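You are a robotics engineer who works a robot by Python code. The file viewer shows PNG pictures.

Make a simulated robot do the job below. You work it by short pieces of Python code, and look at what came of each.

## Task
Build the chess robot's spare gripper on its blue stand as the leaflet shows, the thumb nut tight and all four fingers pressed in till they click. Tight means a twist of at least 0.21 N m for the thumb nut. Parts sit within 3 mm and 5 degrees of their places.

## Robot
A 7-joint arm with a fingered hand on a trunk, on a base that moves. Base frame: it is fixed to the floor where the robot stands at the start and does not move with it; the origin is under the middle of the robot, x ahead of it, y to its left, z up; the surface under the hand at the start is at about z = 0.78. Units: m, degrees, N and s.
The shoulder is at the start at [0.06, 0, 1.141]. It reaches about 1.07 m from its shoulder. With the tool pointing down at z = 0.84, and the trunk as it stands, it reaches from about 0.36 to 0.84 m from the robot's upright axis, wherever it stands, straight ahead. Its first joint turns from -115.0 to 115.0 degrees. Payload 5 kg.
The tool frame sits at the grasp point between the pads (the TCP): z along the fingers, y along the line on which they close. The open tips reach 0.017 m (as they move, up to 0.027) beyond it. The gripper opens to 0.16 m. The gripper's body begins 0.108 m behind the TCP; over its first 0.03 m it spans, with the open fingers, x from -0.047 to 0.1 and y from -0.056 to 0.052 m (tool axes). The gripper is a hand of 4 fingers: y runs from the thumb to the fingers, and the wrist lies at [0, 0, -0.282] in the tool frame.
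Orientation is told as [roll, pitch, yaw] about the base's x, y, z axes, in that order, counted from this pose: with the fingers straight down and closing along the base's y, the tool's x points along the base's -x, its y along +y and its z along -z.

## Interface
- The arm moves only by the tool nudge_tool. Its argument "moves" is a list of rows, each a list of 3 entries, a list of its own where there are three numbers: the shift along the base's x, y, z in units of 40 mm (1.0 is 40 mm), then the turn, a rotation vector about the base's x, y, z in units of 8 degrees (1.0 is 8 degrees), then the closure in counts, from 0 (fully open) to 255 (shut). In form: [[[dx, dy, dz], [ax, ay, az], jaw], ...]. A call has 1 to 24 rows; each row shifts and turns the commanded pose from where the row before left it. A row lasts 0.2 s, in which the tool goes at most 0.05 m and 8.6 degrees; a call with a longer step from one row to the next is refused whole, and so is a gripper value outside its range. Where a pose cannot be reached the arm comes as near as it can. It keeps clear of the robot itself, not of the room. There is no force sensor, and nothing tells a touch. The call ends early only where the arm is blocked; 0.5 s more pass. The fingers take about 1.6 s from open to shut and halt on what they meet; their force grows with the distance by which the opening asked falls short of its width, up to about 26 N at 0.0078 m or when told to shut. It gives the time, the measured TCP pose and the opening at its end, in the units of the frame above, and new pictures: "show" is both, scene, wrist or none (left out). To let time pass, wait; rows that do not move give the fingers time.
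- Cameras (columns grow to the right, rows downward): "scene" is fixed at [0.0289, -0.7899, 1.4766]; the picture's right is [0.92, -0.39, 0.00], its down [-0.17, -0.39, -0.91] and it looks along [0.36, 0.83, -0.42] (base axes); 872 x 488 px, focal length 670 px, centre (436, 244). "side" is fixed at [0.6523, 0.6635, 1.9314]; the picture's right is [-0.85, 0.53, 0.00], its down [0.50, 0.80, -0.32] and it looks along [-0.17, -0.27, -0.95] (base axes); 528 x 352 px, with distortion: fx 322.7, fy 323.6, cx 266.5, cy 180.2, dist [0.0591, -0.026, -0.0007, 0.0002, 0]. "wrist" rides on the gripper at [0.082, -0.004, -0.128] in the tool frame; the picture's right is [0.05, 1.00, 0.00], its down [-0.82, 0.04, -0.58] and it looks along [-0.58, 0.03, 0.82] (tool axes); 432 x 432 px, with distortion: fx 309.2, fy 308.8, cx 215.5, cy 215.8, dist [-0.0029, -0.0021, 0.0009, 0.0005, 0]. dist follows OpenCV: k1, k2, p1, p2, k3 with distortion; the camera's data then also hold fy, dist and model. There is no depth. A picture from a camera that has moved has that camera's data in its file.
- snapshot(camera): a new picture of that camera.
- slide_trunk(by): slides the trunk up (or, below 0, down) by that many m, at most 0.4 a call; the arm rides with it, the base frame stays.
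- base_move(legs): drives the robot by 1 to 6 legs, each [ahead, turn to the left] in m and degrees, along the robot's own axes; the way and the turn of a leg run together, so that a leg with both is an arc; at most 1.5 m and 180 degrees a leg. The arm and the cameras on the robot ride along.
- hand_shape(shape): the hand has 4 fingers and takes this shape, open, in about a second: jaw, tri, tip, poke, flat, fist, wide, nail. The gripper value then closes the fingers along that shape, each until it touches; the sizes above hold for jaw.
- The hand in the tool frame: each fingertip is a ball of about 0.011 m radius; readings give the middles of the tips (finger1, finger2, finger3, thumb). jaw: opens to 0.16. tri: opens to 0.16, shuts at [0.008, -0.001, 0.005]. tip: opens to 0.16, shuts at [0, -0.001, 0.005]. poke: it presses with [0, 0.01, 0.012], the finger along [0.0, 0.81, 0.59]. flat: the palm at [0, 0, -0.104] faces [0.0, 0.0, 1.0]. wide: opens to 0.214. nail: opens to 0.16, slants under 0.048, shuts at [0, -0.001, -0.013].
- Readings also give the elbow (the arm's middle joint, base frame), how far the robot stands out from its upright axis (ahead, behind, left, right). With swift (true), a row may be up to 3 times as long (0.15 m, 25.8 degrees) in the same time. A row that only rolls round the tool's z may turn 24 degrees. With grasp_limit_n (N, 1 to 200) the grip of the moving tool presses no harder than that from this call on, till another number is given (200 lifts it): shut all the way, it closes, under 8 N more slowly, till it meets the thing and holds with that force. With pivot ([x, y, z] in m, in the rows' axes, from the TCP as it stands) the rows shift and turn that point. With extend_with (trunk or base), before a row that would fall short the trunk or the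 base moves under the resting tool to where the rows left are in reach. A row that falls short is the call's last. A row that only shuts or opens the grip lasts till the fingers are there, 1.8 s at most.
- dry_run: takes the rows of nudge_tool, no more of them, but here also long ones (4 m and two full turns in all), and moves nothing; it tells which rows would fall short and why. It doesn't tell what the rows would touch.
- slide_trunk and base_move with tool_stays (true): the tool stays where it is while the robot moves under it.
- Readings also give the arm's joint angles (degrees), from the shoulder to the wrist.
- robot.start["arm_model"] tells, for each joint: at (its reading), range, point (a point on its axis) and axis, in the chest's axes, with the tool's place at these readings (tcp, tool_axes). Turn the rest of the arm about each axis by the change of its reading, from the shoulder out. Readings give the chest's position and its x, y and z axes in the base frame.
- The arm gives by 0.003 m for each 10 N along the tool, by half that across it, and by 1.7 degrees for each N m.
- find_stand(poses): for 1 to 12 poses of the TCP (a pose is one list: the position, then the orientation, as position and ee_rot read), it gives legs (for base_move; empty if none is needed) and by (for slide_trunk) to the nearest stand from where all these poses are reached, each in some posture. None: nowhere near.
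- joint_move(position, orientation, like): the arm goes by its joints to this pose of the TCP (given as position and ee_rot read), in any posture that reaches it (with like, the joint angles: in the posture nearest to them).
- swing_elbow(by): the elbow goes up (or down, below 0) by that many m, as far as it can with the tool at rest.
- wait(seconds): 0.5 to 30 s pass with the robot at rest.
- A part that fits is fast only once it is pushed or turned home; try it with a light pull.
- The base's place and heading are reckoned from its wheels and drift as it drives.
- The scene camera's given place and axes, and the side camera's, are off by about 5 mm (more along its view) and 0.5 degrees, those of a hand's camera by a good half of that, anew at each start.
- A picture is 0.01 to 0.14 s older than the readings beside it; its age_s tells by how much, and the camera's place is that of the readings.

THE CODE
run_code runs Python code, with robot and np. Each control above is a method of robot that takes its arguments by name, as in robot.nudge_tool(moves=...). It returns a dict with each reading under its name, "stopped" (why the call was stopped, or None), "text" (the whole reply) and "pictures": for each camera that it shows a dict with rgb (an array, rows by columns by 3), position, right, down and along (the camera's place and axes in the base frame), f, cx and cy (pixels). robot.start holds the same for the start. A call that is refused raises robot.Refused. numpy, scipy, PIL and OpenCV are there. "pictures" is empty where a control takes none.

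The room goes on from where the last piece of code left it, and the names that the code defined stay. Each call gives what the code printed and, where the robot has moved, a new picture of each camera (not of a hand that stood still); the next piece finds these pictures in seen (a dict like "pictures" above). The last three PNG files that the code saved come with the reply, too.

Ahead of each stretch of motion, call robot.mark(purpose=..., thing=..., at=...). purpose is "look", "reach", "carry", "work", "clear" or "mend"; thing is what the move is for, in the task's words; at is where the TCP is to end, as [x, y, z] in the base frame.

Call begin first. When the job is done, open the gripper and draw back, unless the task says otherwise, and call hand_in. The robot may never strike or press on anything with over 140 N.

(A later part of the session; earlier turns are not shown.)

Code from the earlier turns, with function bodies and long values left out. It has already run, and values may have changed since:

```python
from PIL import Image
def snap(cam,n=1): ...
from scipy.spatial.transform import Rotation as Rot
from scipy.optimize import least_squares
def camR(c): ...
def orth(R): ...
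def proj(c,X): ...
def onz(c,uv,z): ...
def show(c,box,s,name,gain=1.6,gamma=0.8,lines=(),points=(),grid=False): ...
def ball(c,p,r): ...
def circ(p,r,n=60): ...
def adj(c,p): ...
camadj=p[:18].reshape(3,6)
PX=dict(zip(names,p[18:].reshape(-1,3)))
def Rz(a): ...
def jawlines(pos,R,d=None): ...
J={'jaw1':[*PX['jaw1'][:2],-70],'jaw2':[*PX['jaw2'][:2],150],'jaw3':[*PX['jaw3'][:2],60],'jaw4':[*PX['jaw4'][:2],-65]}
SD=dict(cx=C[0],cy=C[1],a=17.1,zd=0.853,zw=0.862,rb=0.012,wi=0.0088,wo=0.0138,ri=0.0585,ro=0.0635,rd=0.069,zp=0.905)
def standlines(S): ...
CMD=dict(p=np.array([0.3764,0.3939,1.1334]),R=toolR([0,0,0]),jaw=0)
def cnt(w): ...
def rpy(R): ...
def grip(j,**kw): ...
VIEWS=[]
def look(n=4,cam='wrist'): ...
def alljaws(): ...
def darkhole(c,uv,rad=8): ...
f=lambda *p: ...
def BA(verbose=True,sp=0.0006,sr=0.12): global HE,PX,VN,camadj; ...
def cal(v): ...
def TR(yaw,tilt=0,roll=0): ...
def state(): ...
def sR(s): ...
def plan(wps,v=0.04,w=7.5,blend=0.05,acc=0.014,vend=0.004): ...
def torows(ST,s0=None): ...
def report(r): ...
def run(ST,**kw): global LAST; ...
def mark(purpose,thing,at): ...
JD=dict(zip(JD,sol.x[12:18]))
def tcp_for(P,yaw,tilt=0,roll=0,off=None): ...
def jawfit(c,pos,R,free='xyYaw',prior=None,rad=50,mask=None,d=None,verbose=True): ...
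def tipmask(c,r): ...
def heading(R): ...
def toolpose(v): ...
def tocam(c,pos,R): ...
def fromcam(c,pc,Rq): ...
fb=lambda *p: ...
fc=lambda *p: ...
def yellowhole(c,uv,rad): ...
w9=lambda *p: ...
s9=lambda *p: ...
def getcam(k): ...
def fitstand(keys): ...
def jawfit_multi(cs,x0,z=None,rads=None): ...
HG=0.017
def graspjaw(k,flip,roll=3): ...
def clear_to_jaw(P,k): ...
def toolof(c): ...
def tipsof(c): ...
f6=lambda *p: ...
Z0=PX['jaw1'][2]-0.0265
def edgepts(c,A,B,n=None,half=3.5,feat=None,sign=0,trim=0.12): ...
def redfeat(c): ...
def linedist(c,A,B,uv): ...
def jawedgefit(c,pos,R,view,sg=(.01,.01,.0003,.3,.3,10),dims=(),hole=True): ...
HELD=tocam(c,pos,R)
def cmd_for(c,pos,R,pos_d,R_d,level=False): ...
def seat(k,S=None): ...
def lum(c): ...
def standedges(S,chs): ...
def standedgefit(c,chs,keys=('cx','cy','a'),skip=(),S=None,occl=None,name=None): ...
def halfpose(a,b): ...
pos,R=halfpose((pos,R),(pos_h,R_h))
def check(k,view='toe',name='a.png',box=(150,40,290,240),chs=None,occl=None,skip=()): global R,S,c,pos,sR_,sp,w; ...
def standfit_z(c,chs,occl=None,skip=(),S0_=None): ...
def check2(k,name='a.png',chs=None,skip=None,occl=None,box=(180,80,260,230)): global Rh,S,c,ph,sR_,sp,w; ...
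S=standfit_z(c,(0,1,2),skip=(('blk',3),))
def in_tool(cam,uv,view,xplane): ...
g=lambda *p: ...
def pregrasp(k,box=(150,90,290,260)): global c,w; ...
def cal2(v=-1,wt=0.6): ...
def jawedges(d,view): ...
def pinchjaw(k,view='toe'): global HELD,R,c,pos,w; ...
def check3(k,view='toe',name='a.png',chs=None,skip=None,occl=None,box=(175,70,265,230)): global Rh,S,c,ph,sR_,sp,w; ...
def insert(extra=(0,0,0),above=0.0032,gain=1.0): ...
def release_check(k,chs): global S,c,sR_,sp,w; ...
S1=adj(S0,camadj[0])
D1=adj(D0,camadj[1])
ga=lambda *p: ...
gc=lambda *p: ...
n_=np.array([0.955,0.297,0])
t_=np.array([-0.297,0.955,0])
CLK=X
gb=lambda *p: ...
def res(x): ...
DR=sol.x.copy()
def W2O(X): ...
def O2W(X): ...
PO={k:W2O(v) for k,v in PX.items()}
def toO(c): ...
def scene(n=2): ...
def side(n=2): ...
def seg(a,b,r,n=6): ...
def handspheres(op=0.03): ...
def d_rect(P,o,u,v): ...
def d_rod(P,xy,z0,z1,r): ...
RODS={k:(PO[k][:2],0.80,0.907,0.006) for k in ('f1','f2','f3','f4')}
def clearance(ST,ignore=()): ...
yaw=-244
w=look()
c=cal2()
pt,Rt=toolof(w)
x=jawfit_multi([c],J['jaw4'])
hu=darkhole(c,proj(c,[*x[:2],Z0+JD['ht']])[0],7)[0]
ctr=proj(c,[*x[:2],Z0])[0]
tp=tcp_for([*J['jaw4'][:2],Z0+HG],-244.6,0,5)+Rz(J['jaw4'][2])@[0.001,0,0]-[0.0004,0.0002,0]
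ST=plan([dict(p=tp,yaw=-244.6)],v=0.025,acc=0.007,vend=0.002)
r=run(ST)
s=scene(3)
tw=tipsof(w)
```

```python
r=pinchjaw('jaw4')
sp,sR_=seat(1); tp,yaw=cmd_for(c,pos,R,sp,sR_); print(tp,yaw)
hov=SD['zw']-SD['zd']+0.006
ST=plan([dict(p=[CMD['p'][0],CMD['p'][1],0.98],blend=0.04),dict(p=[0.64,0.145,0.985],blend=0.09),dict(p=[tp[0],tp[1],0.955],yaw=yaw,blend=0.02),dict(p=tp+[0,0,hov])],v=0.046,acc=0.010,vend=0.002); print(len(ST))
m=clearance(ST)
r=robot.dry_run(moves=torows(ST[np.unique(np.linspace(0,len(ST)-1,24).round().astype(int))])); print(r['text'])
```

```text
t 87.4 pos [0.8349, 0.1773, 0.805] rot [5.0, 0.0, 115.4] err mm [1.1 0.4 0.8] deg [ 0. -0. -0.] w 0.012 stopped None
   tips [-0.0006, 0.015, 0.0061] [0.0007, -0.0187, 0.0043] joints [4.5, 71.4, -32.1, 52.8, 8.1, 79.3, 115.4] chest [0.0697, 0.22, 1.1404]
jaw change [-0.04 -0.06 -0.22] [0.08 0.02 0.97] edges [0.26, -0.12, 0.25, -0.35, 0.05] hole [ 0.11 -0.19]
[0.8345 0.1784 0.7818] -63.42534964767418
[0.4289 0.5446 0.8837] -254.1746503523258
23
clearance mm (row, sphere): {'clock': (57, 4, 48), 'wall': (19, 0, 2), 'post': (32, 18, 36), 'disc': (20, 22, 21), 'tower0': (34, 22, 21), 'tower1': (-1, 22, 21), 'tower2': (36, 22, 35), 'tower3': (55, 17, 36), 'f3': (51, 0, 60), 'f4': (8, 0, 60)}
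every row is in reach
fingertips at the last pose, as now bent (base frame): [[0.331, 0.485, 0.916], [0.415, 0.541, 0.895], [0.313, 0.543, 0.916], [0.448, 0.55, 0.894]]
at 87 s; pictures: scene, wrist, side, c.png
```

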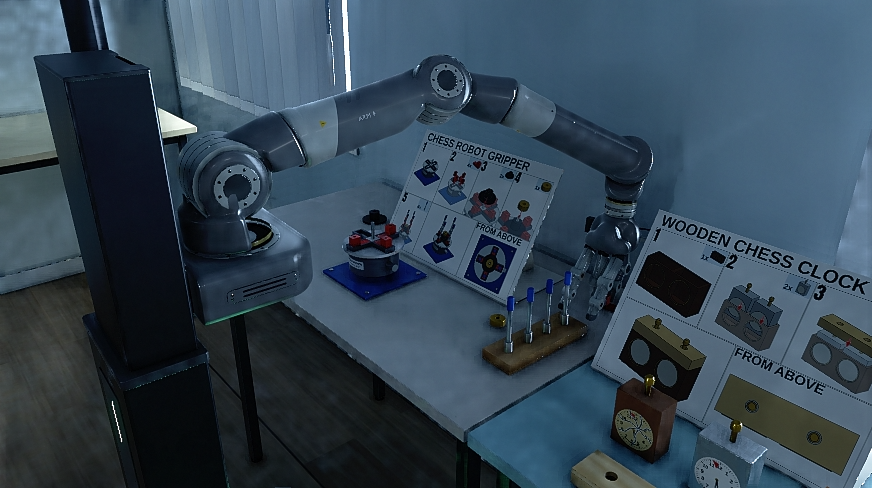

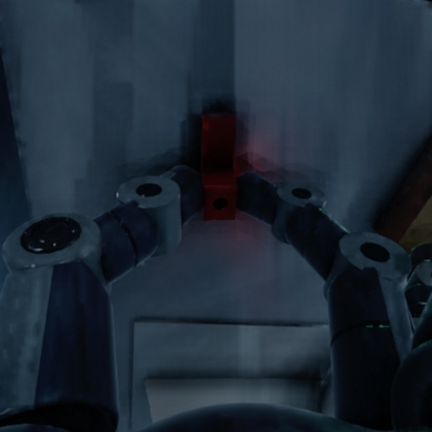

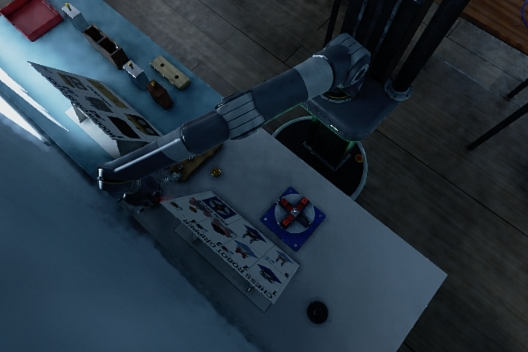

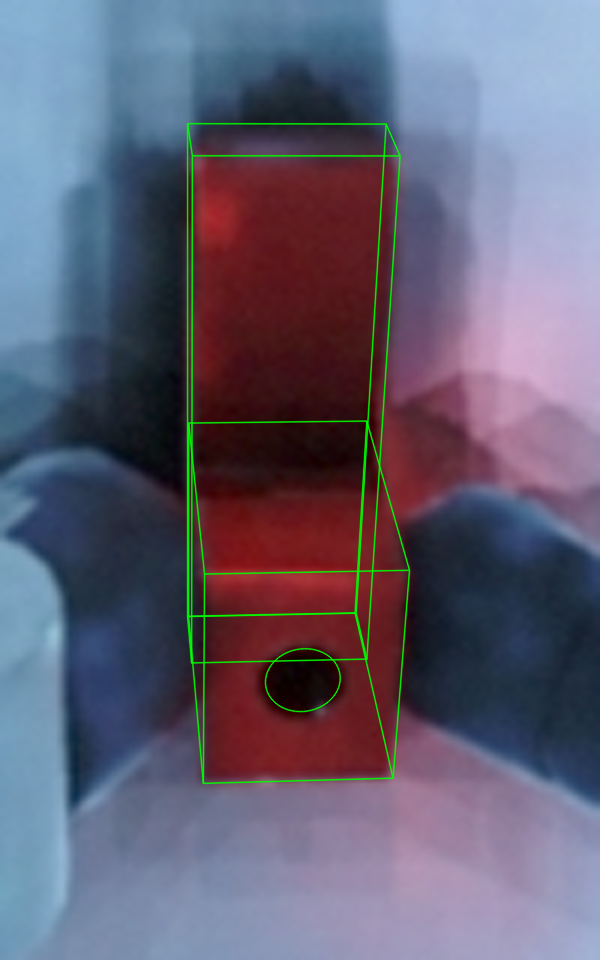

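```python
mark('carry','red jaw into the left channel',tp+[0,0,0.004])
r=run(ST)
w=look(); c=cal2(); ph,Rh=fromcam(c,*HELD)
show(c,(60,0,380,240),3.5,'a.png',2.6,0.7,lines=jawlines(ph,Rh)+standlines(SD))
```

```text
t 92.4 pos [0.4303, 0.546, 0.9011] rot [5.0, -0.1, 105.5] err mm [1.4 1.4 2.3] deg [ 0.1   0.03 -0.33] w 0.0119 stopped None
   tips [-0.0006, 0.015, 0.0061] [0.0007, -0.0187, 0.0043] joints [-71.9, 34.3, -50.3, 120.5, 23.9, 56.2, 160.5] chest [0.0696, 0.2201, 1.1404]
at 92 s; pictures: scene, wrist, side, a.png
```

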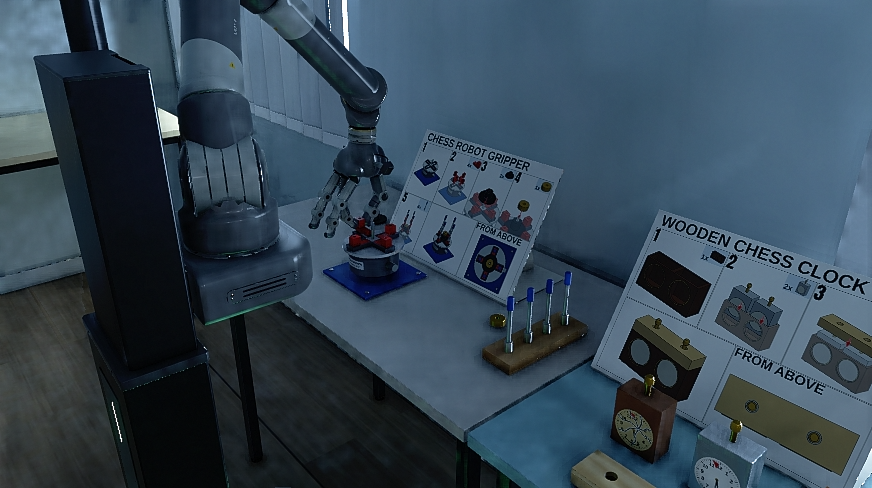

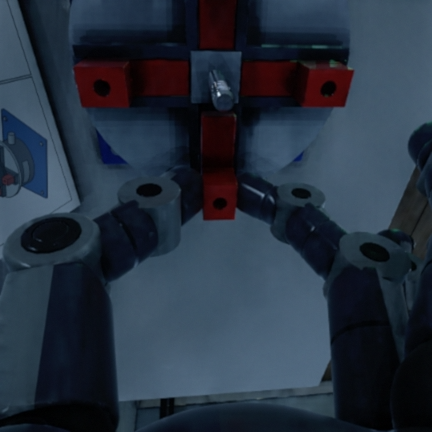

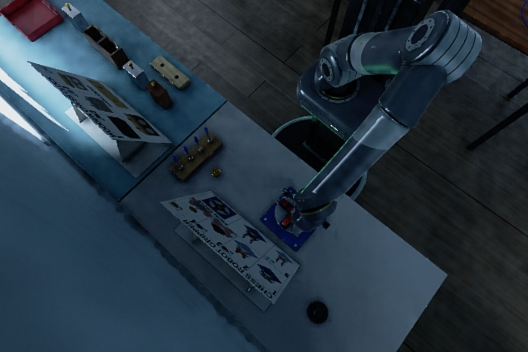

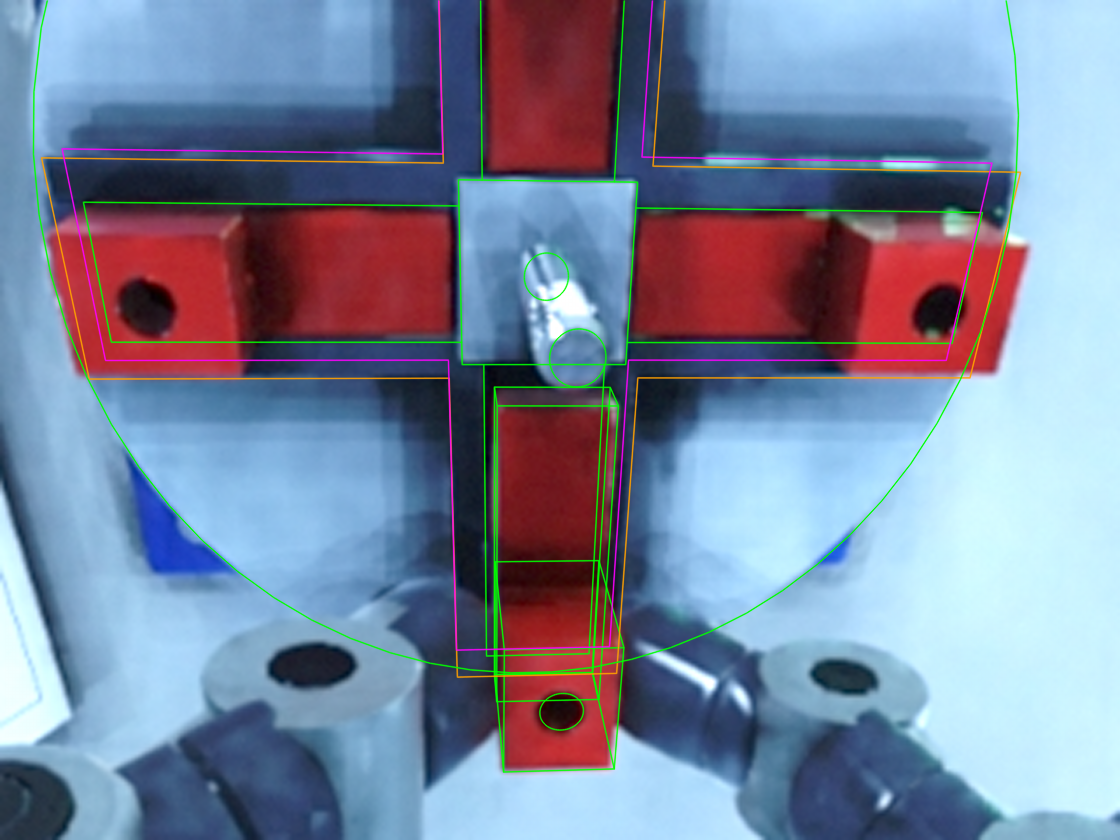

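```python
from scipy.ndimage import map_coordinates
def profile_edge(F,q,nrm,half,sign=0):
    d=np.array([-nrm[1],nrm[0]]); ss=np.arange(-half,half+.01,0.25)
    prof=np.mean([map_coordinates(F,(q+d*o+ss[:,None]*nrm).T[::-1],order=3,prefilter=False,mode='nearest') for o in (-1,0,1)],0)
    g=np.gradient(prof); g=np.abs(g) if sign==0 else g*sign
    i=np.argmax(g[1:-1])+1; den=g[i-1]-2*g[i]+g[i+1]; o=0.5*(g[i-1]-g[i+1])/den if den<0 else 0
    return q+(ss[i]+np.clip(o,-1,1)*0.25)*nrm,g[i]*4
def circle_edges(c,ctr,r,F,half=3,sign=0,angs=None,occl=None,gmin=2.0):
    out=[]
    for a in (np.arange(0,360,3) if angs is None else angs):
        e=np.array([np.cos(np.radians(a)),np.sin(np.radians(a)),0]); t=np.array([-e[1],e[0],0])
        q,q2,q3=proj(c,[ctr+r*e,ctr+r*e+1e-4*t,ctr+(r+1e-4)*e]); d=(q2-q)/np.linalg.norm(q2-q); nrm=np.array([-d[1],d[0]]); nrm*=np.sign(nrm@(q3-q))
        if not(5<q[0]<F.shape[1]-6 and 5<q[1]<F.shape[0]-6) or (occl and occl(q)): continue
        u,g=profile_edge(F,q,nrm,half,sign)
        if g>gmin: out.append((a,u,g))
    return out
def rimangs(S): return [a for a in np.arange(0,360,2.5) if 20<((a-S['a'])%90)<70]
fing=lambda q:q[1]>158
# calibrate the rim on earlier views
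for v,chs,k in ((8,(0,1,2),3),(9,(0,1,2),3),(14,(0,1),2),(19,(1,),0)):
    cc=cal2(v); T=standfit_z(cc,chs,skip=(('blk',k),),S0_=dict(SD,cx=0.4368,cy=0.4984))
    E=circle_edges(cc,np.array([T['cx'],T['cy'],T['zd']]),0.068,lum(cc),half=5,angs=rimangs(T),occl=fing)
    U=np.array([e[1] for e in E])
    sol=least_squares(lambda x:(np.linalg.norm(onz(cc,U,T['zd']+x[1])[:,:2]-[T['cx'],T['cy']],axis=1)-x[0])*2000,[0.068,0],x_scale=0.001,loss='cauchy',f_scale=0.5)
    print(v,len(U),sol.x,np.percentile(np.abs(sol.fun),[50,80]))
```

```text
{'cx': 0.437, 'cy': 0.49779, 'a': 16.98214, 'zw': 0.87041} {('blk', 0): (15, -0.03), ('in', 0, 1): (35, -0.11), ('in', 0, -1): (33, 0.06), ('end', 0): (15, -0.01), ('blk', 1): (14, 0.11), ('in', 1, 1): (15, 0.26), ('in', 1, -1): (15, 0.11), ('blk', 2): (15, 0.27), ('in', 2, 1): (36, 0.08), ('in', 2, -1): (38, -0.08), ('end', 2): (16, 0.02)}
8 22 [ 0.0689 -0.0019] [0.1387 0.2805]
{'cx': 0.43703, 'cy': 0.49738, 'a': 17.07025, 'zw': 0.87022} {('blk', 0): (15, 0.09), ('in', 0, 1): (37, -0.02), ('in', 0, -1): (34, -0.1), ('end', 0): (15, -0.05), ('blk', 1): (15, -0.17), ('in', 1, 1): (15, 0.16), ('in', 1, -1): (16, -0.12), ('blk', 2): (15, 0.02), ('in', 2, 1): (37, 0.03), ('in', 2, -1): (40, -0.03), ('end', 2): (16, 0.09)}
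9 19 [ 0.0687 -0.0013] [0.1199 0.3258]
{'cx': 0.43697, 'cy': 0.49875, 'a': 17.03572, 'zw': 0.871} {('blk', 0): (15, 0.06), ('in', 0, 1): (13, 0.35), ('in', 0, -1): (14, -0.19), ('blk', 1): (15, -0.13), ('in', 1, 1): (36, 0.13), ('in', 1, -1): (39, -0.25), ('end', 1): (16, 0.13), ('blk', 3): (15, -0.2)}
14 18 [ 0.0688 -0.0018] [0.2634 0.5425]
{'cx': 0.43738, 'cy': 0.49935, 'a': 16.99303, 'zw': 0.87008} {('blk', 1): (15, -0.18), ('in', 1, 1): (36, 0.05), ('in', 1, -1): (34, -0.03), ('end', 1): (15, 0.08), ('blk', 2): (15, -0.05), ('blk', 3): (15, -0.02)}
19 19 [ 0.0688 -0.0014] [0.2397 0.5181]
at 92 s; pictures: none, as the robot has not moved
```

```python
RIM=(0.0688,-0.0016)
def standfit_rim(c,blk=(0,1,2,3),occl=fing,S0_=None,fix_a=0.08):
    S=dict(S0_ or SD); F=lum(c); keys=('cx','cy','a','zw'); x=np.array([S[k] for k in keys]); dzd=SD['zd']-SD['zw']
    for half in (5,2.5,1.5):
        M={}
        for nm,A,B,Pb in standedges(S,()):
            if nm[1] not in blk: continue
            e=[q for q in edgepts(c,A,B,half=half,feat=F,sign=np.sign(linedist(c,A,B,proj(c,Pb)[0]))) if q[2]>1.5]
            if len(e)>=3: M[nm]=np.array([q[1] for q in e])
        U=np.array([e[1] for e in circle_edges(c,np.array([S['cx'],S['cy'],S['zw']+dzd+RIM[1]]),RIM[0],F,half=half,angs=rimangs(S),occl=occl,gmin=1.2)])
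        def res(x):
            T=dict(S); T.update(zip(keys,x))
            return np.concatenate([linedist(c,A,B,M[nm]) for nm,A,B,_ in standedges(T,()) if nm in M]+[(np.linalg.norm(onz(c,U,x[3]+dzd+RIM[1])[:,:2]-x[:2],axis=1)-RIM[0])*2000,[(x[2]-SD['a'])/fix_a*0.3]])
        sol=least_squares(res,x,x_scale=[.001,.001,.3,.001],loss='cauchy',f_scale=0.4); x=sol.x; S.update(zip(keys,x))
    S['zd']=S['zw']+dzd; S['zp']=S['zw']+SD['zp']-SD['zw']
    print({k:round(float(S[k]),5) for k in keys},len(U),'rim pts',np.percentile(np.abs(sol.fun),[50,80]).round(2))
    return S
def check4(k,fresh=True,box=(175,70,265,230)):
    global w,c,ph,Rh,S,sp,sR_
    if fresh: w=look()
    c=cal2(); ph,Rh=fromcam(c,*HELD)
    S=standfit_rim(c,blk=[i for i in range(4) if i!=k],fix_a=0.3); sp,sR_=seat(k,S)
    p2,R2,_=jawedgefit(c,ph,Rh,'toe',sg=(.001,.001,.0001,.1,.1,1)); ph,Rh=halfpose((ph,Rh),(p2,R2))
    print('seat-jaw mm',(Rh.T@(sp-ph)*1000).round(2),'dyaw',round((heading(sR_)-heading(Rh)+180)%360-180,2),'tilt',Rot.from_matrix(sR_.T@Rh).as_euler('xyz',degrees=True).round(2))
    Image.fromarray(np.hstack([show(c,box,7,None,2.6,0.7,lines=jawlines(ph,Rh)+standlines(S)),show(c,box,7,None,4,0.6)])).save('a.png')
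check4(1,False)
for k in (0,2):
    hp=seat(k,S)[0]+[0,0,JD['ht']]; X=onz(c,darkhole(c,proj(c,hp)[0],13)[0],hp[2]); print(k,(seat(k,S)[1].T@(X-hp)*1000).round(2))
```

```text
{'cx': 0.44414, 'cy': 0.49973, 'a': 16.25597, 'zw': 0.86985} 20 rim pts [0.13 0.26]
jaw change [ 0.09  0.22 -0.01] [-0.   -0.01 -0.47] edges [-0.11, 0.08, 0.12, -0.21, 0.06] hole [ 0.16 -0.28]
seat-jaw mm [  0.77   1.2  -15.78] dyaw -0.29 tilt [-0.02  0.02  0.29]
0 [-0.77 -0.9   0.  ]
2 [-0.34 -0.35  0.  ]
at 92 s; pictures: a.png
```

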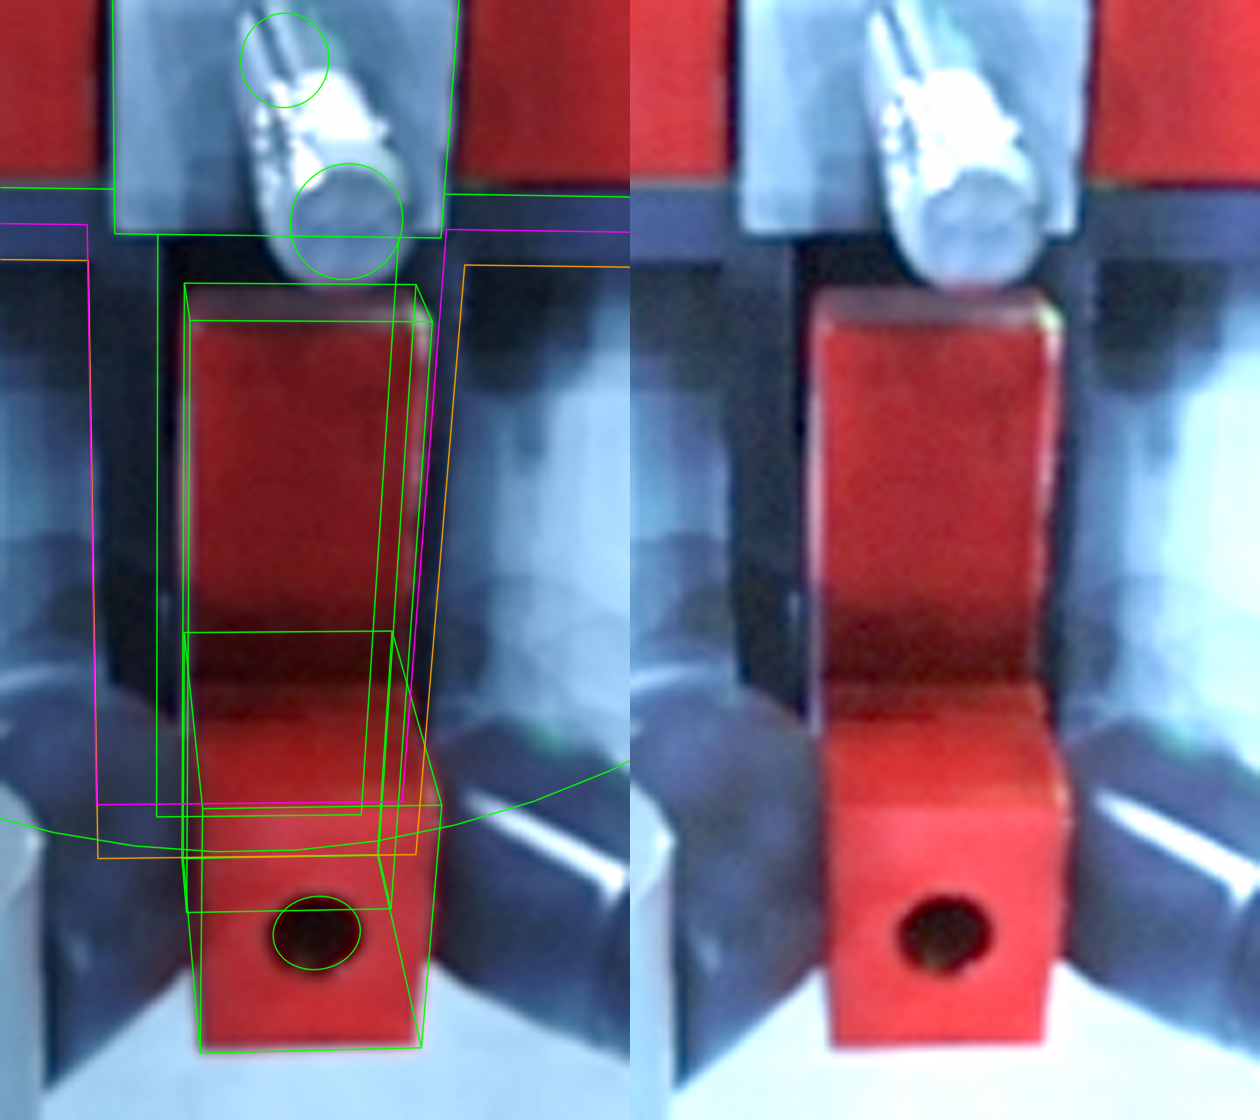

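```python
def standfit_all(c,chs,blk,occl=fing,S0_=None,rmax=0.036):
    S=dict(S0_ or SD); F=lum(c); Fb=c['rgb'][...,2].astype(float); keys=('cx','cy','a','zw'); x=np.array([S[k] for k in keys]); dzd=SD['zd']-SD['zw']
    def edges(T):
        T=dict(T); T['ri']=rmax
        return [e for e in standedges(T,chs) if (e[0][0]=='blk' and e[0][1] in blk) or e[0][0]=='in']
    for half in (4,2,1.5):
        M={}
        for nm,A,B,Pb in edges(S):
            e=[q for q in edgepts(c,A,B,half=half,feat=F if nm[0]=='blk' else Fb,sign=np.sign(linedist(c,A,B,proj(c,Pb)[0]))) if q[2]>1.5 and 4<q[1][1]]
            if len(e)>=3: M[nm]=np.array([q[1] for q in e])
        U=np.array([e[1] for e in circle_edges(c,np.array([S['cx'],S['cy'],S['zw']+dzd+RIM[1]]),RIM[0],F,half=half,angs=rimangs(S),occl=occl,gmin=1.2)])
        def res(x):
            T=dict(S); T.update(zip(keys,x))
            return np.concatenate([linedist(c,A,B,M[nm]) for nm,A,B,_ in edges(T) if nm in M]+[(np.linalg.norm(onz(c,U,x[3]+dzd+RIM[1])[:,:2]-x[:2],axis=1)-RIM[0])*2000])
        sol=least_squares(res,x,x_scale=[.001,.001,.3,.001],loss='cauchy',f_scale=0.4); x=sol.x; S.update(zip(keys,x))
    S['zd']=S['zw']+dzd; S['zp']=S['zw']+SD['zp']-SD['zw']
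    print({k:round(float(S[k]),5) for k in keys},{nm:(len(M[nm]),round(float(np.median(linedist(c,A,B,M[nm]))),2)) for nm,A,B,_ in edges(S) if nm in M})
    return S
S=standfit_all(c,(0,2,3),(0,2,3)); sp,sR_=seat(1,S)
print('seat-jaw mm',(Rh.T@(sp-ph)*1000).round(2),'dyaw',round((heading(sR_)-heading(Rh)+180)%360-180,2))
cc=dict(c); cc['rgb']=np.repeat(c['rgb'][...,2:3],3,2)
Image.fromarray(np.vstack([show(cc,(70,0,360,125),4,None,3,0.7,lines=standlines(S)),show(cc,(70,0,360,125),4,None,3,0.7)])).save('a.png')
```

```text
{'cx': 0.44413, 'cy': 0.49967, 'a': 16.95735, 'zw': 0.87001} {('blk', 0): (15, -0.07), ('in', 0, 1): (16, -0.07), ('in', 0, -1): (18, -0.01), ('blk', 2): (15, -0.01), ('in', 2, 1): (17, -0.08), ('in', 2, -1): (16, -0.05), ('blk', 3): (15, -0.17), ('in', 3, 1): (18, -0.26), ('in', 3, -1): (18, 0.25)}
seat-jaw mm [  0.82   0.58 -15.62] dyaw 0.41
at 92 s; pictures: a.png
```

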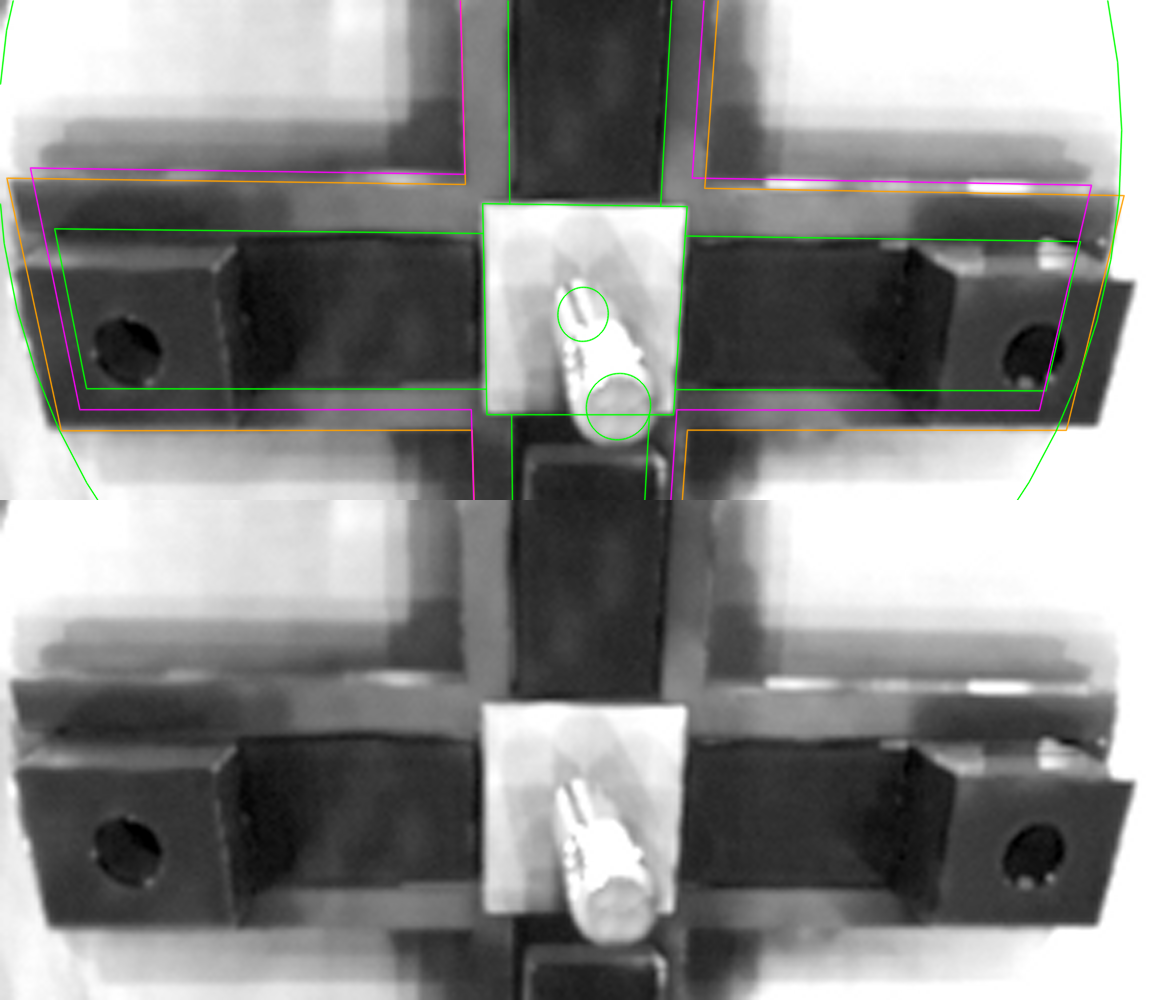

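```python
r=insert(gain=0.85)
w=look(); c=cal2(); ph,Rh=fromcam(c,*HELD)
S=standfit_all(c,(0,2,3),(0,2,3)); sp,sR_=seat(1,S)
p2,R2,_=jawedgefit(c,ph,Rh,'toe',sg=(.001,.001,.0001,.1,.1,1)); ph,Rh=halfpose((ph,Rh),(p2,R2))
print('seat-jaw mm',(Rh.T@(sp-ph)*1000).round(2),'dyaw',round((heading(sR_)-heading(Rh)+180)%360-180,2))
box=(175,70,265,230)
Image.fromarray(np.hstack([show(c,box,7,None,2.6,0.7,lines=jawlines(ph,Rh)+standlines(S)),show(c,box,7,None,4,0.6)])).save('a.png')
```

```text
t 93.9 pos [0.4305, 0.5445, 0.8874] rot [5.0, 0.0, 106.2] err mm [0.9 0.4 1.1] deg [ 0.    0.   -0.04] w 0.012 stopped None
   tips [-0.0006, 0.015, 0.0061] [0.0007, -0.0187, 0.0043] joints [-70.7, 35.7, -48.9, 120.6, 25.8, 54.7, 159.3] chest [0.0696, 0.2202, 1.1404]
{'cx': 0.4445, 'cy': 0.49923, 'a': 16.86804, 'zw': 0.87004} {('blk', 0): (16, 0.32), ('in', 0, 1): (18, -0.16), ('in', 0, -1): (19, 0.13), ('blk', 2): (16, -0.19), ('in', 2, 1): (18, -0.34), ('in', 2, -1): (17, 0.06), ('blk', 3): (16, -0.05), ('in', 3, 1): (21, 1.1), ('in', 3, -1): (21, 0.05)}
jaw change [ 0.09  0.21 -0.02] [-0.01 -0.   -0.58] edges [0.08, -0.14, 0.19, -0.23, 0.1] hole [ 0.33 -0.64]
seat-jaw mm [ 0.09  0.38 -2.51] dyaw -0.1
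at 94 s; pictures: scene, wrist, side, a.png
```

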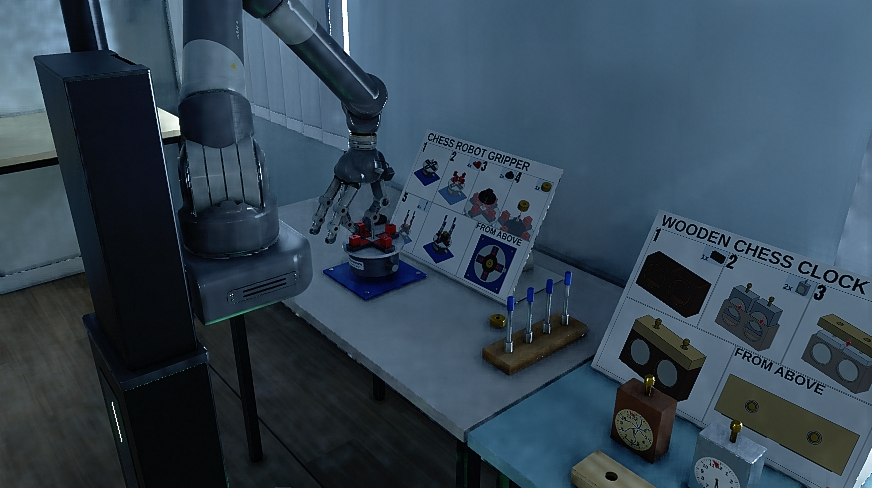

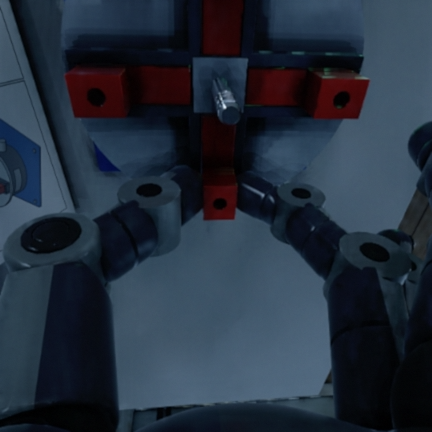

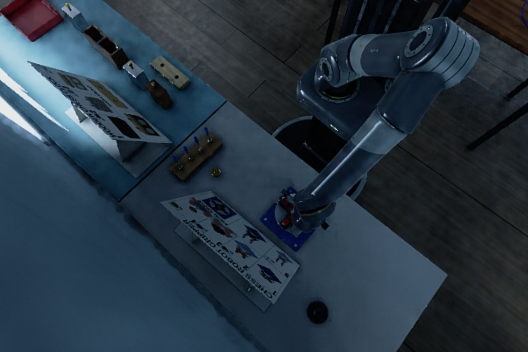

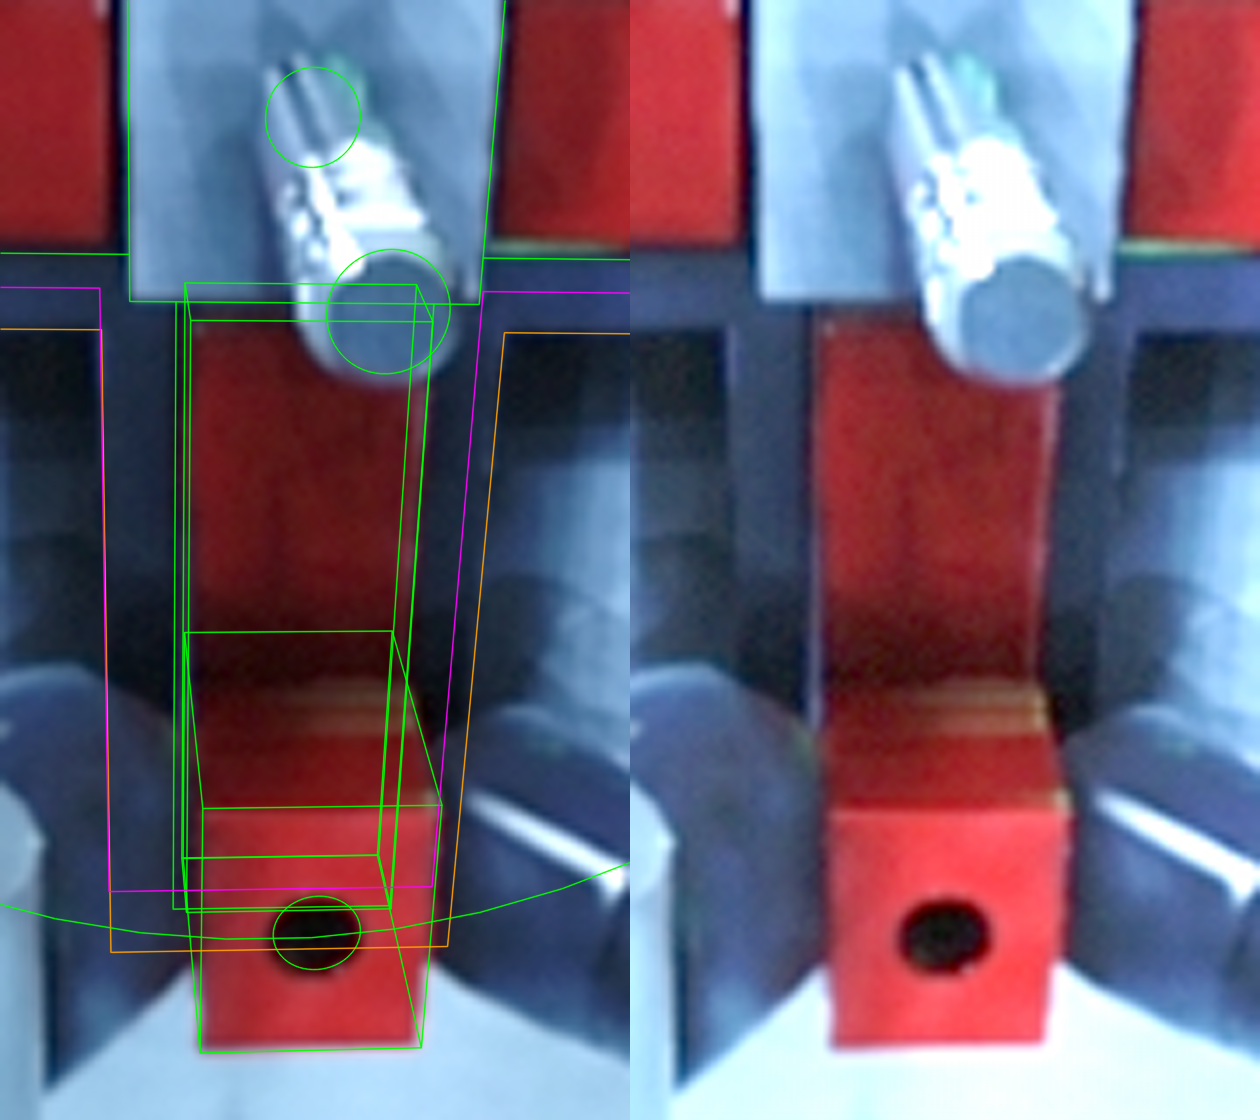

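```python
mark('clear','red jaw in its channel',CMD['p']+[0,0,0.05])
r=grip(cnt(0.030))
w=look(); c=cal2(); S=standfit_all(c,(0,2,3),(0,2,3)); L=[]
for k in range(4): L+=jawlines(*seat(k,S))
show(c,(60,0,380,240),3.5,'a.png',2.6,0.7,lines=L)
hp=proj(c,seat(1,S)[0]+[0,0,JD['ht']])[0]; print('hole vs seat px',darkhole(c,hp,10)[0]-hp)
SD.update(cx=0.4443,cy=0.4994,a=16.95,zw=0.8701,zd=0.8610,zp=0.9095)
CAP=dict(x=PO['cap'][0],y=PO['cap'][1],rd=0.033,td=0.004,rh=0.014,h=0.025,ri=0.0045)
def caplines(K,z=None,R=np.eye(3)):
    z=Z0 if z is None else z; o=np.array([K['x'],K['y'],z])
    return [circ([0,0,h],r_)@R.T+o for h,r_ in ((0,K['rd']),(K['td'],K['rd']),(K['td'],K['rh']),(K['h'],K['rh']),(K['h'],K['ri']))]
s0=toO(S1); d0=toO(D1)
Image.fromarray(np.hstack([show(s0,(355,200,395,235),15,None,2.5,0.7,lines=caplines(CAP)),show(d0,(298,295,338,330),15,None,2.5,0.7,lines=caplines(CAP))])).save('b.png')
tp=tcp_for([CAP['x'],CAP['y'],Z0+0.0165],-208,0,3)
ST=plan([dict(dp=[0,0,0.05],blend=0.02),dict(p=[0.45,0.72,0.94],jaw=cnt(0.046),blend=0.06),dict(p=tp+[-0.005,0.003,0.10],yaw=-212,roll=3,blend=0.03),dict(p=tp+[0,0,0.055])],acc=0.012,vend=0.002); print(len(ST))
clearance(ST); r=robot.dry_run(moves=torows(ST)); print(r['text'])
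```

```text
t 95.4 pos [0.4304, 0.5446, 0.8876] rot [4.9, -0.1, 106.2] err mm [0.8 0.5 1.3] deg [ 0.12 -0.07 -0.04] w 0.0296 stopped None
   tips [0.0007, 0.026, 0.0067] [-0.0002, -0.0271, 0.004] joints [-70.7, 35.6, -48.9, 120.6, 25.8, 54.7, 159.3] chest [0.0696, 0.2202, 1.1404]
{'cx': 0.4444, 'cy': 0.4991, 'a': 16.95913, 'zw': 0.8698} {('blk', 0): (16, 0.0), ('in', 0, 1): (18, -0.16), ('in', 0, -1): (19, 0.06), ('blk', 2): (16, -0.26), ('in', 2, 1): (18, -0.26), ('in', 2, -1): (17, -0.06), ('blk', 3): (16, -0.1), ('in', 3, 1): (20, 1.04), ('in', 3, -1): (20, 0.04)}
hole vs seat px [0.4912 1.1693]
15
clearance mm (row, sphere): {'leaflet': (41, 11, 0), 'post': (38, 0, 21), 'disc': (9, 0, 21), 'tower0': (27, 0, 20), 'tower1': (3, 0, 21), 'tower2': (29, 0, 35)}
every row is in reach
fingertips at the last pose, as now bent (base frame): [[0.508, 0.68, 0.88], [0.534, 0.778, 0.854], [0.458, 0.713, 0.879], [0.562, 0.823, 0.854]]
at 95 s; pictures: scene, wrist, side, a.png, b.png
```

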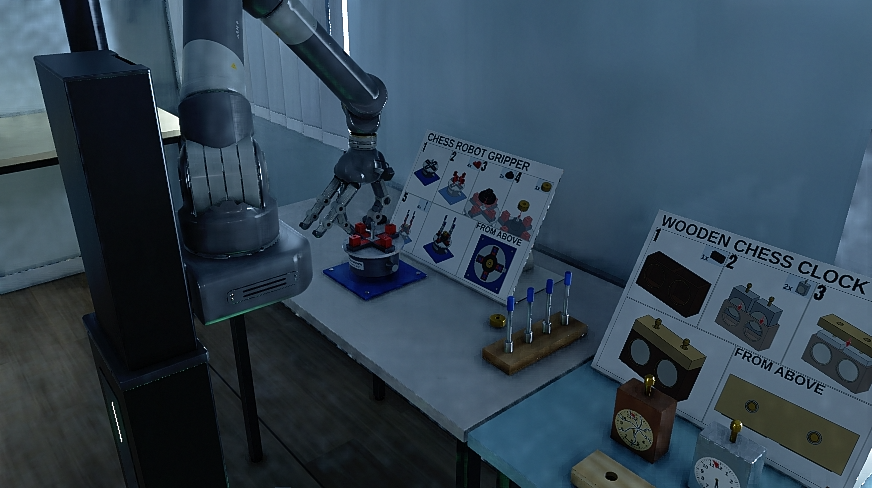

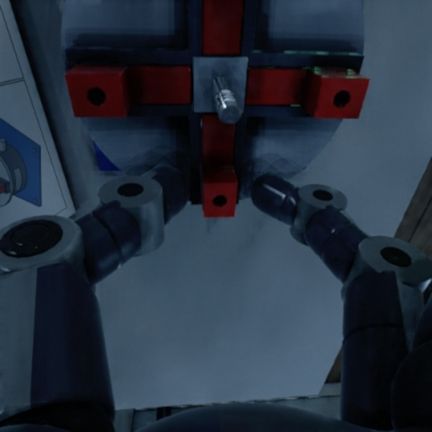

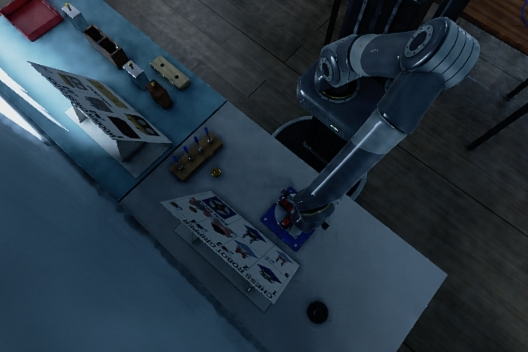

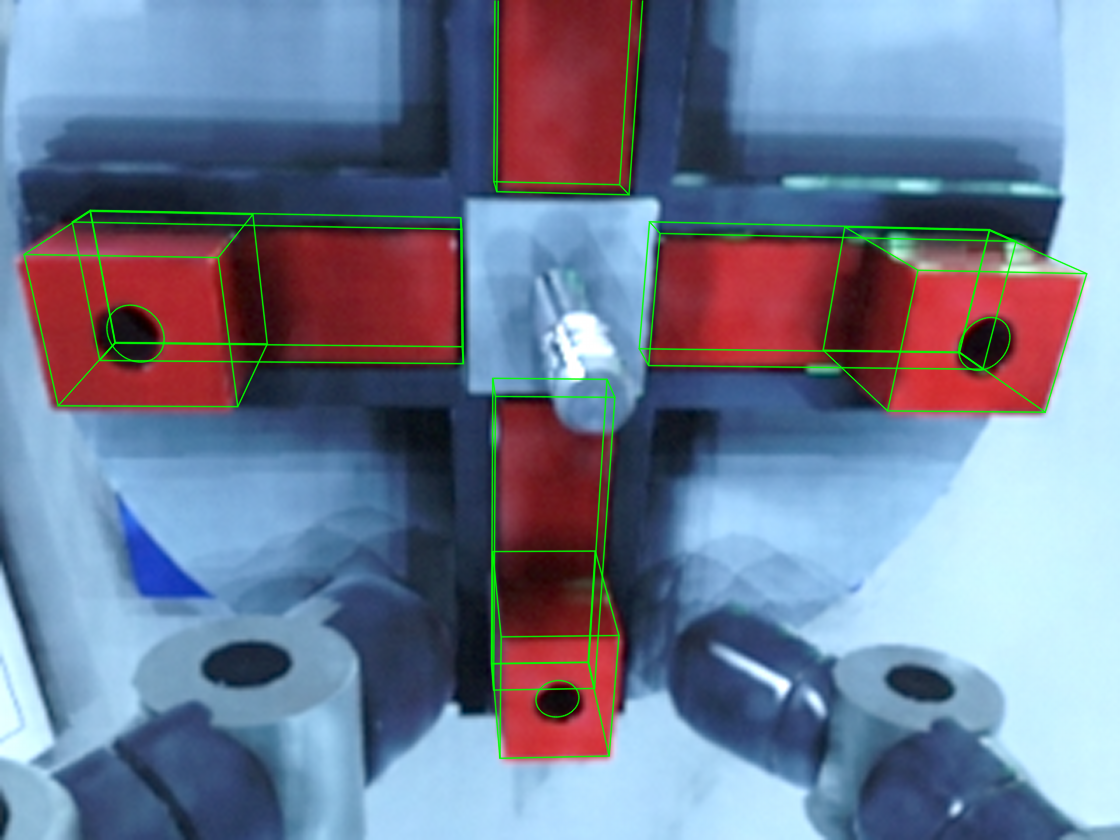

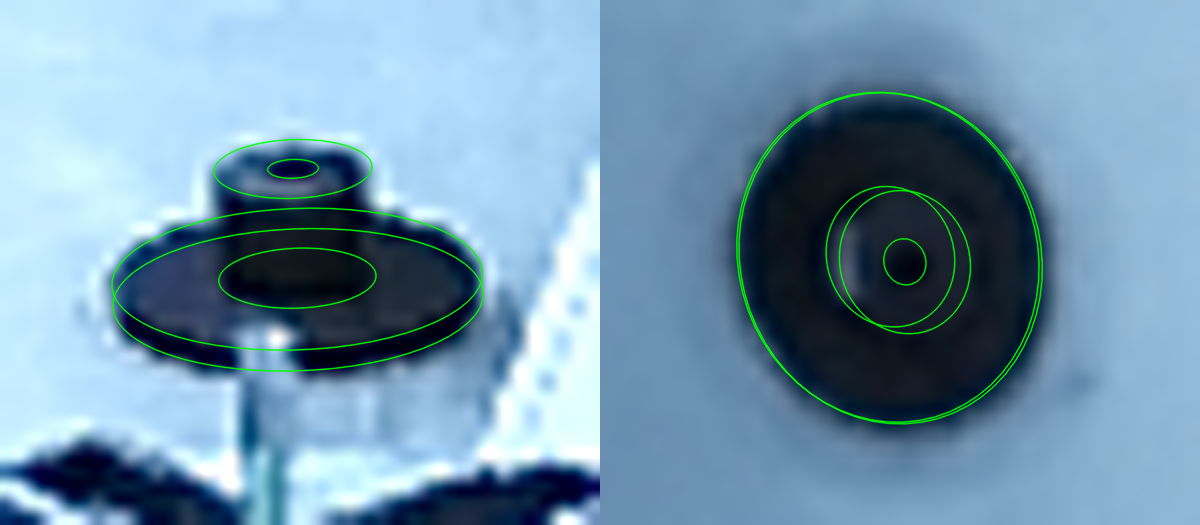

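```python
mark('reach','black cap',tp)
r=run(ST)
w=look(6); c=cal2(); VCAP0=len(VIEWS)-1
ctr=proj(c,[CAP['x'],CAP['y'],Z0+.01])[0]; box=(ctr[0]-70,ctr[1]-70,ctr[0]+70,ctr[1]+70)
Image.fromarray(np.hstack([show(c,box,5,None,4,0.6,lines=caplines(CAP)),show(c,box,5,None,4,0.6)])).save('a.png')
```

```text
t 98.9 pos [0.5473, 0.8005, 0.8586] rot [3.0, -0.3, 148.0] err mm [ 1.2  0.3 -0. ] deg [ 0.16  0.25 -0.  ] w 0.0451 stopped None
   tips [-0.0003, 0.034, 0.0071] [0.0002, -0.0352, 0.0035] joints [-57.9, 66.8, -41.4, 59.0, 16.5, 82.8, 133.1] chest [0.0696, 0.2203, 1.1405]
at 99 s; pictures: scene, wrist, side, a.png
```

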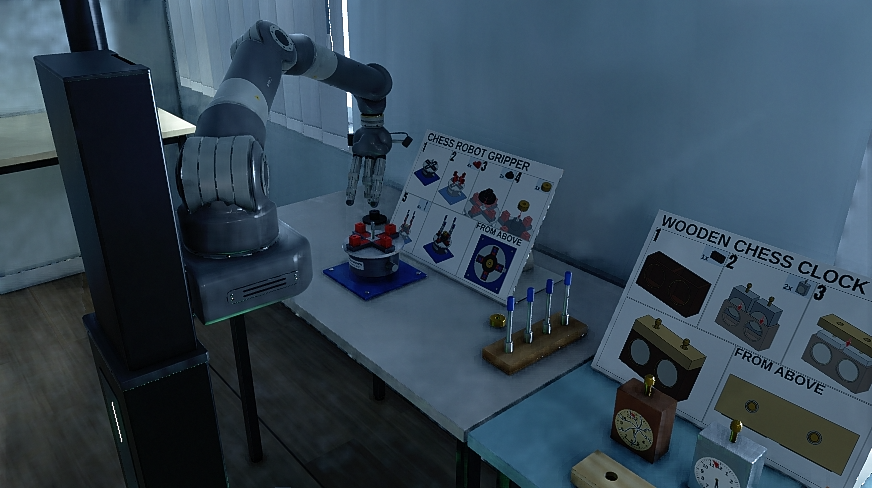

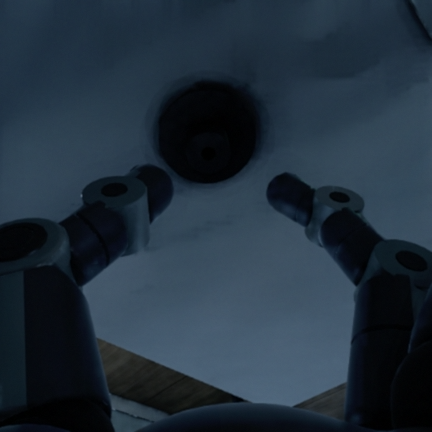

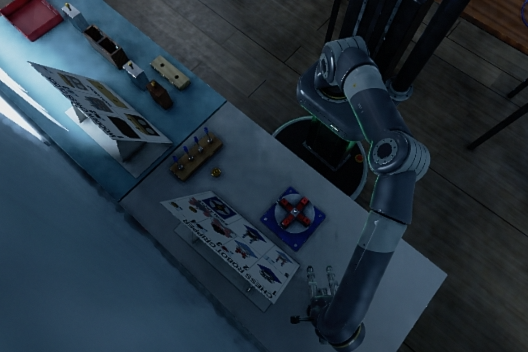

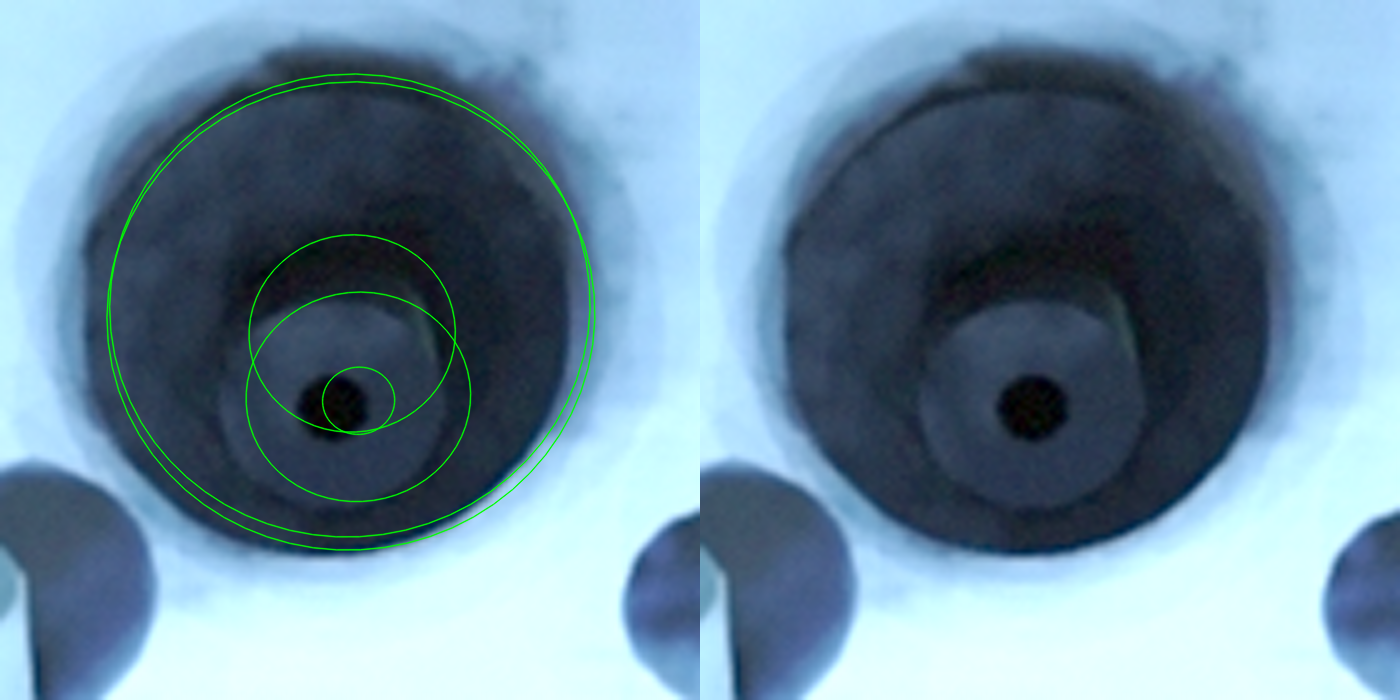

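```python
def sl(c): return np.sqrt(np.maximum(lum(c),0))*16
def capfit(c,K,z,keys=('x','y'),R=np.eye(3),occl=None,discangs=None,zfree=False):
    K=dict(K); F=sl(c); x=np.array([K[k] for k in keys]+[z])
    K['x'],K['y']=onz(c,darkhole(c,proj(c,[K['x'],K['y'],z+K['h']])[0],14)[0],z+K['h'])[:2]; x=np.array([K[k] for k in keys]+[z])
    for half in (4,2,1.5):
        o=np.array([K['x'],K['y'],x[-1]])
        Eh=circle_edges(c,o+[0,0,K['h']],K['ri'],F,half=half,sign=1,angs=np.arange(0,360,12))
        Et=circle_edges(c,o+[0,0,K['h']],K['rh'],F,half=half,sign=-1,angs=np.arange(0,360,6),occl=occl,gmin=1.0)
        Ed=circle_edges(c,o+[0,0,K['td']],K['rd'],F,half=half,sign=0,angs=discangs,occl=occl,gmin=2)
        U=[np.array([e[1] for e in E]).reshape(-1,2) for E in (Eh,Et,Ed)]
        def res(x):
            T=dict(K); T.update(zip(keys,x)); out=[]
            for u,h,r_ in zip(U,('h','h','td'),('ri','rh','rd')):
                if len(u)>1: out.append((np.linalg.norm(onz(c,u,x[-1]+T[h])[:,:2]-[T['x'],T['y']],axis=1)-T[r_])*2000)
            out.append([(x[-1]-z)/(0.003 if zfree else 1e-6)])
            return np.concatenate(out)
        sol=least_squares(res,x,x_scale=0.001,loss='cauchy',f_scale=0.5); x=sol.x; K.update(zip(keys,x))
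    print({k:round(float(K[k]),5) for k in keys},'z',x[-1].round(5),[len(u) for u in U],np.percentile(np.abs(sol.fun),[50,80]).round(2))
    return K,x[-1]
far=[(CMD['yaw']+a)%360 for a in np.arange(-70,71,4)]
K,_=capfit(c,CAP,Z0,keys=('x','y','rd','rh','ri','h'),discangs=far+[(CMD['yaw']+180+a)%360 for a in np.arange(-50,51,5)])
Image.fromarray(np.hstack([show(c,box,5,None,4,0.6,lines=caplines(K))])).save('a.png')
show(s0,(355,200,395,235),15,'b.png',2.5,0.7,lines=caplines(K))
```

```text
{'x': 0.5476, 'y': 0.80515, 'rd': 0.03293, 'rh': 0.01399, 'ri': 0.00429, 'h': 0.02461} z 0.78204 [30, 59, 57] [0.2  0.44]
at 99 s; pictures: a.png, b.png
```

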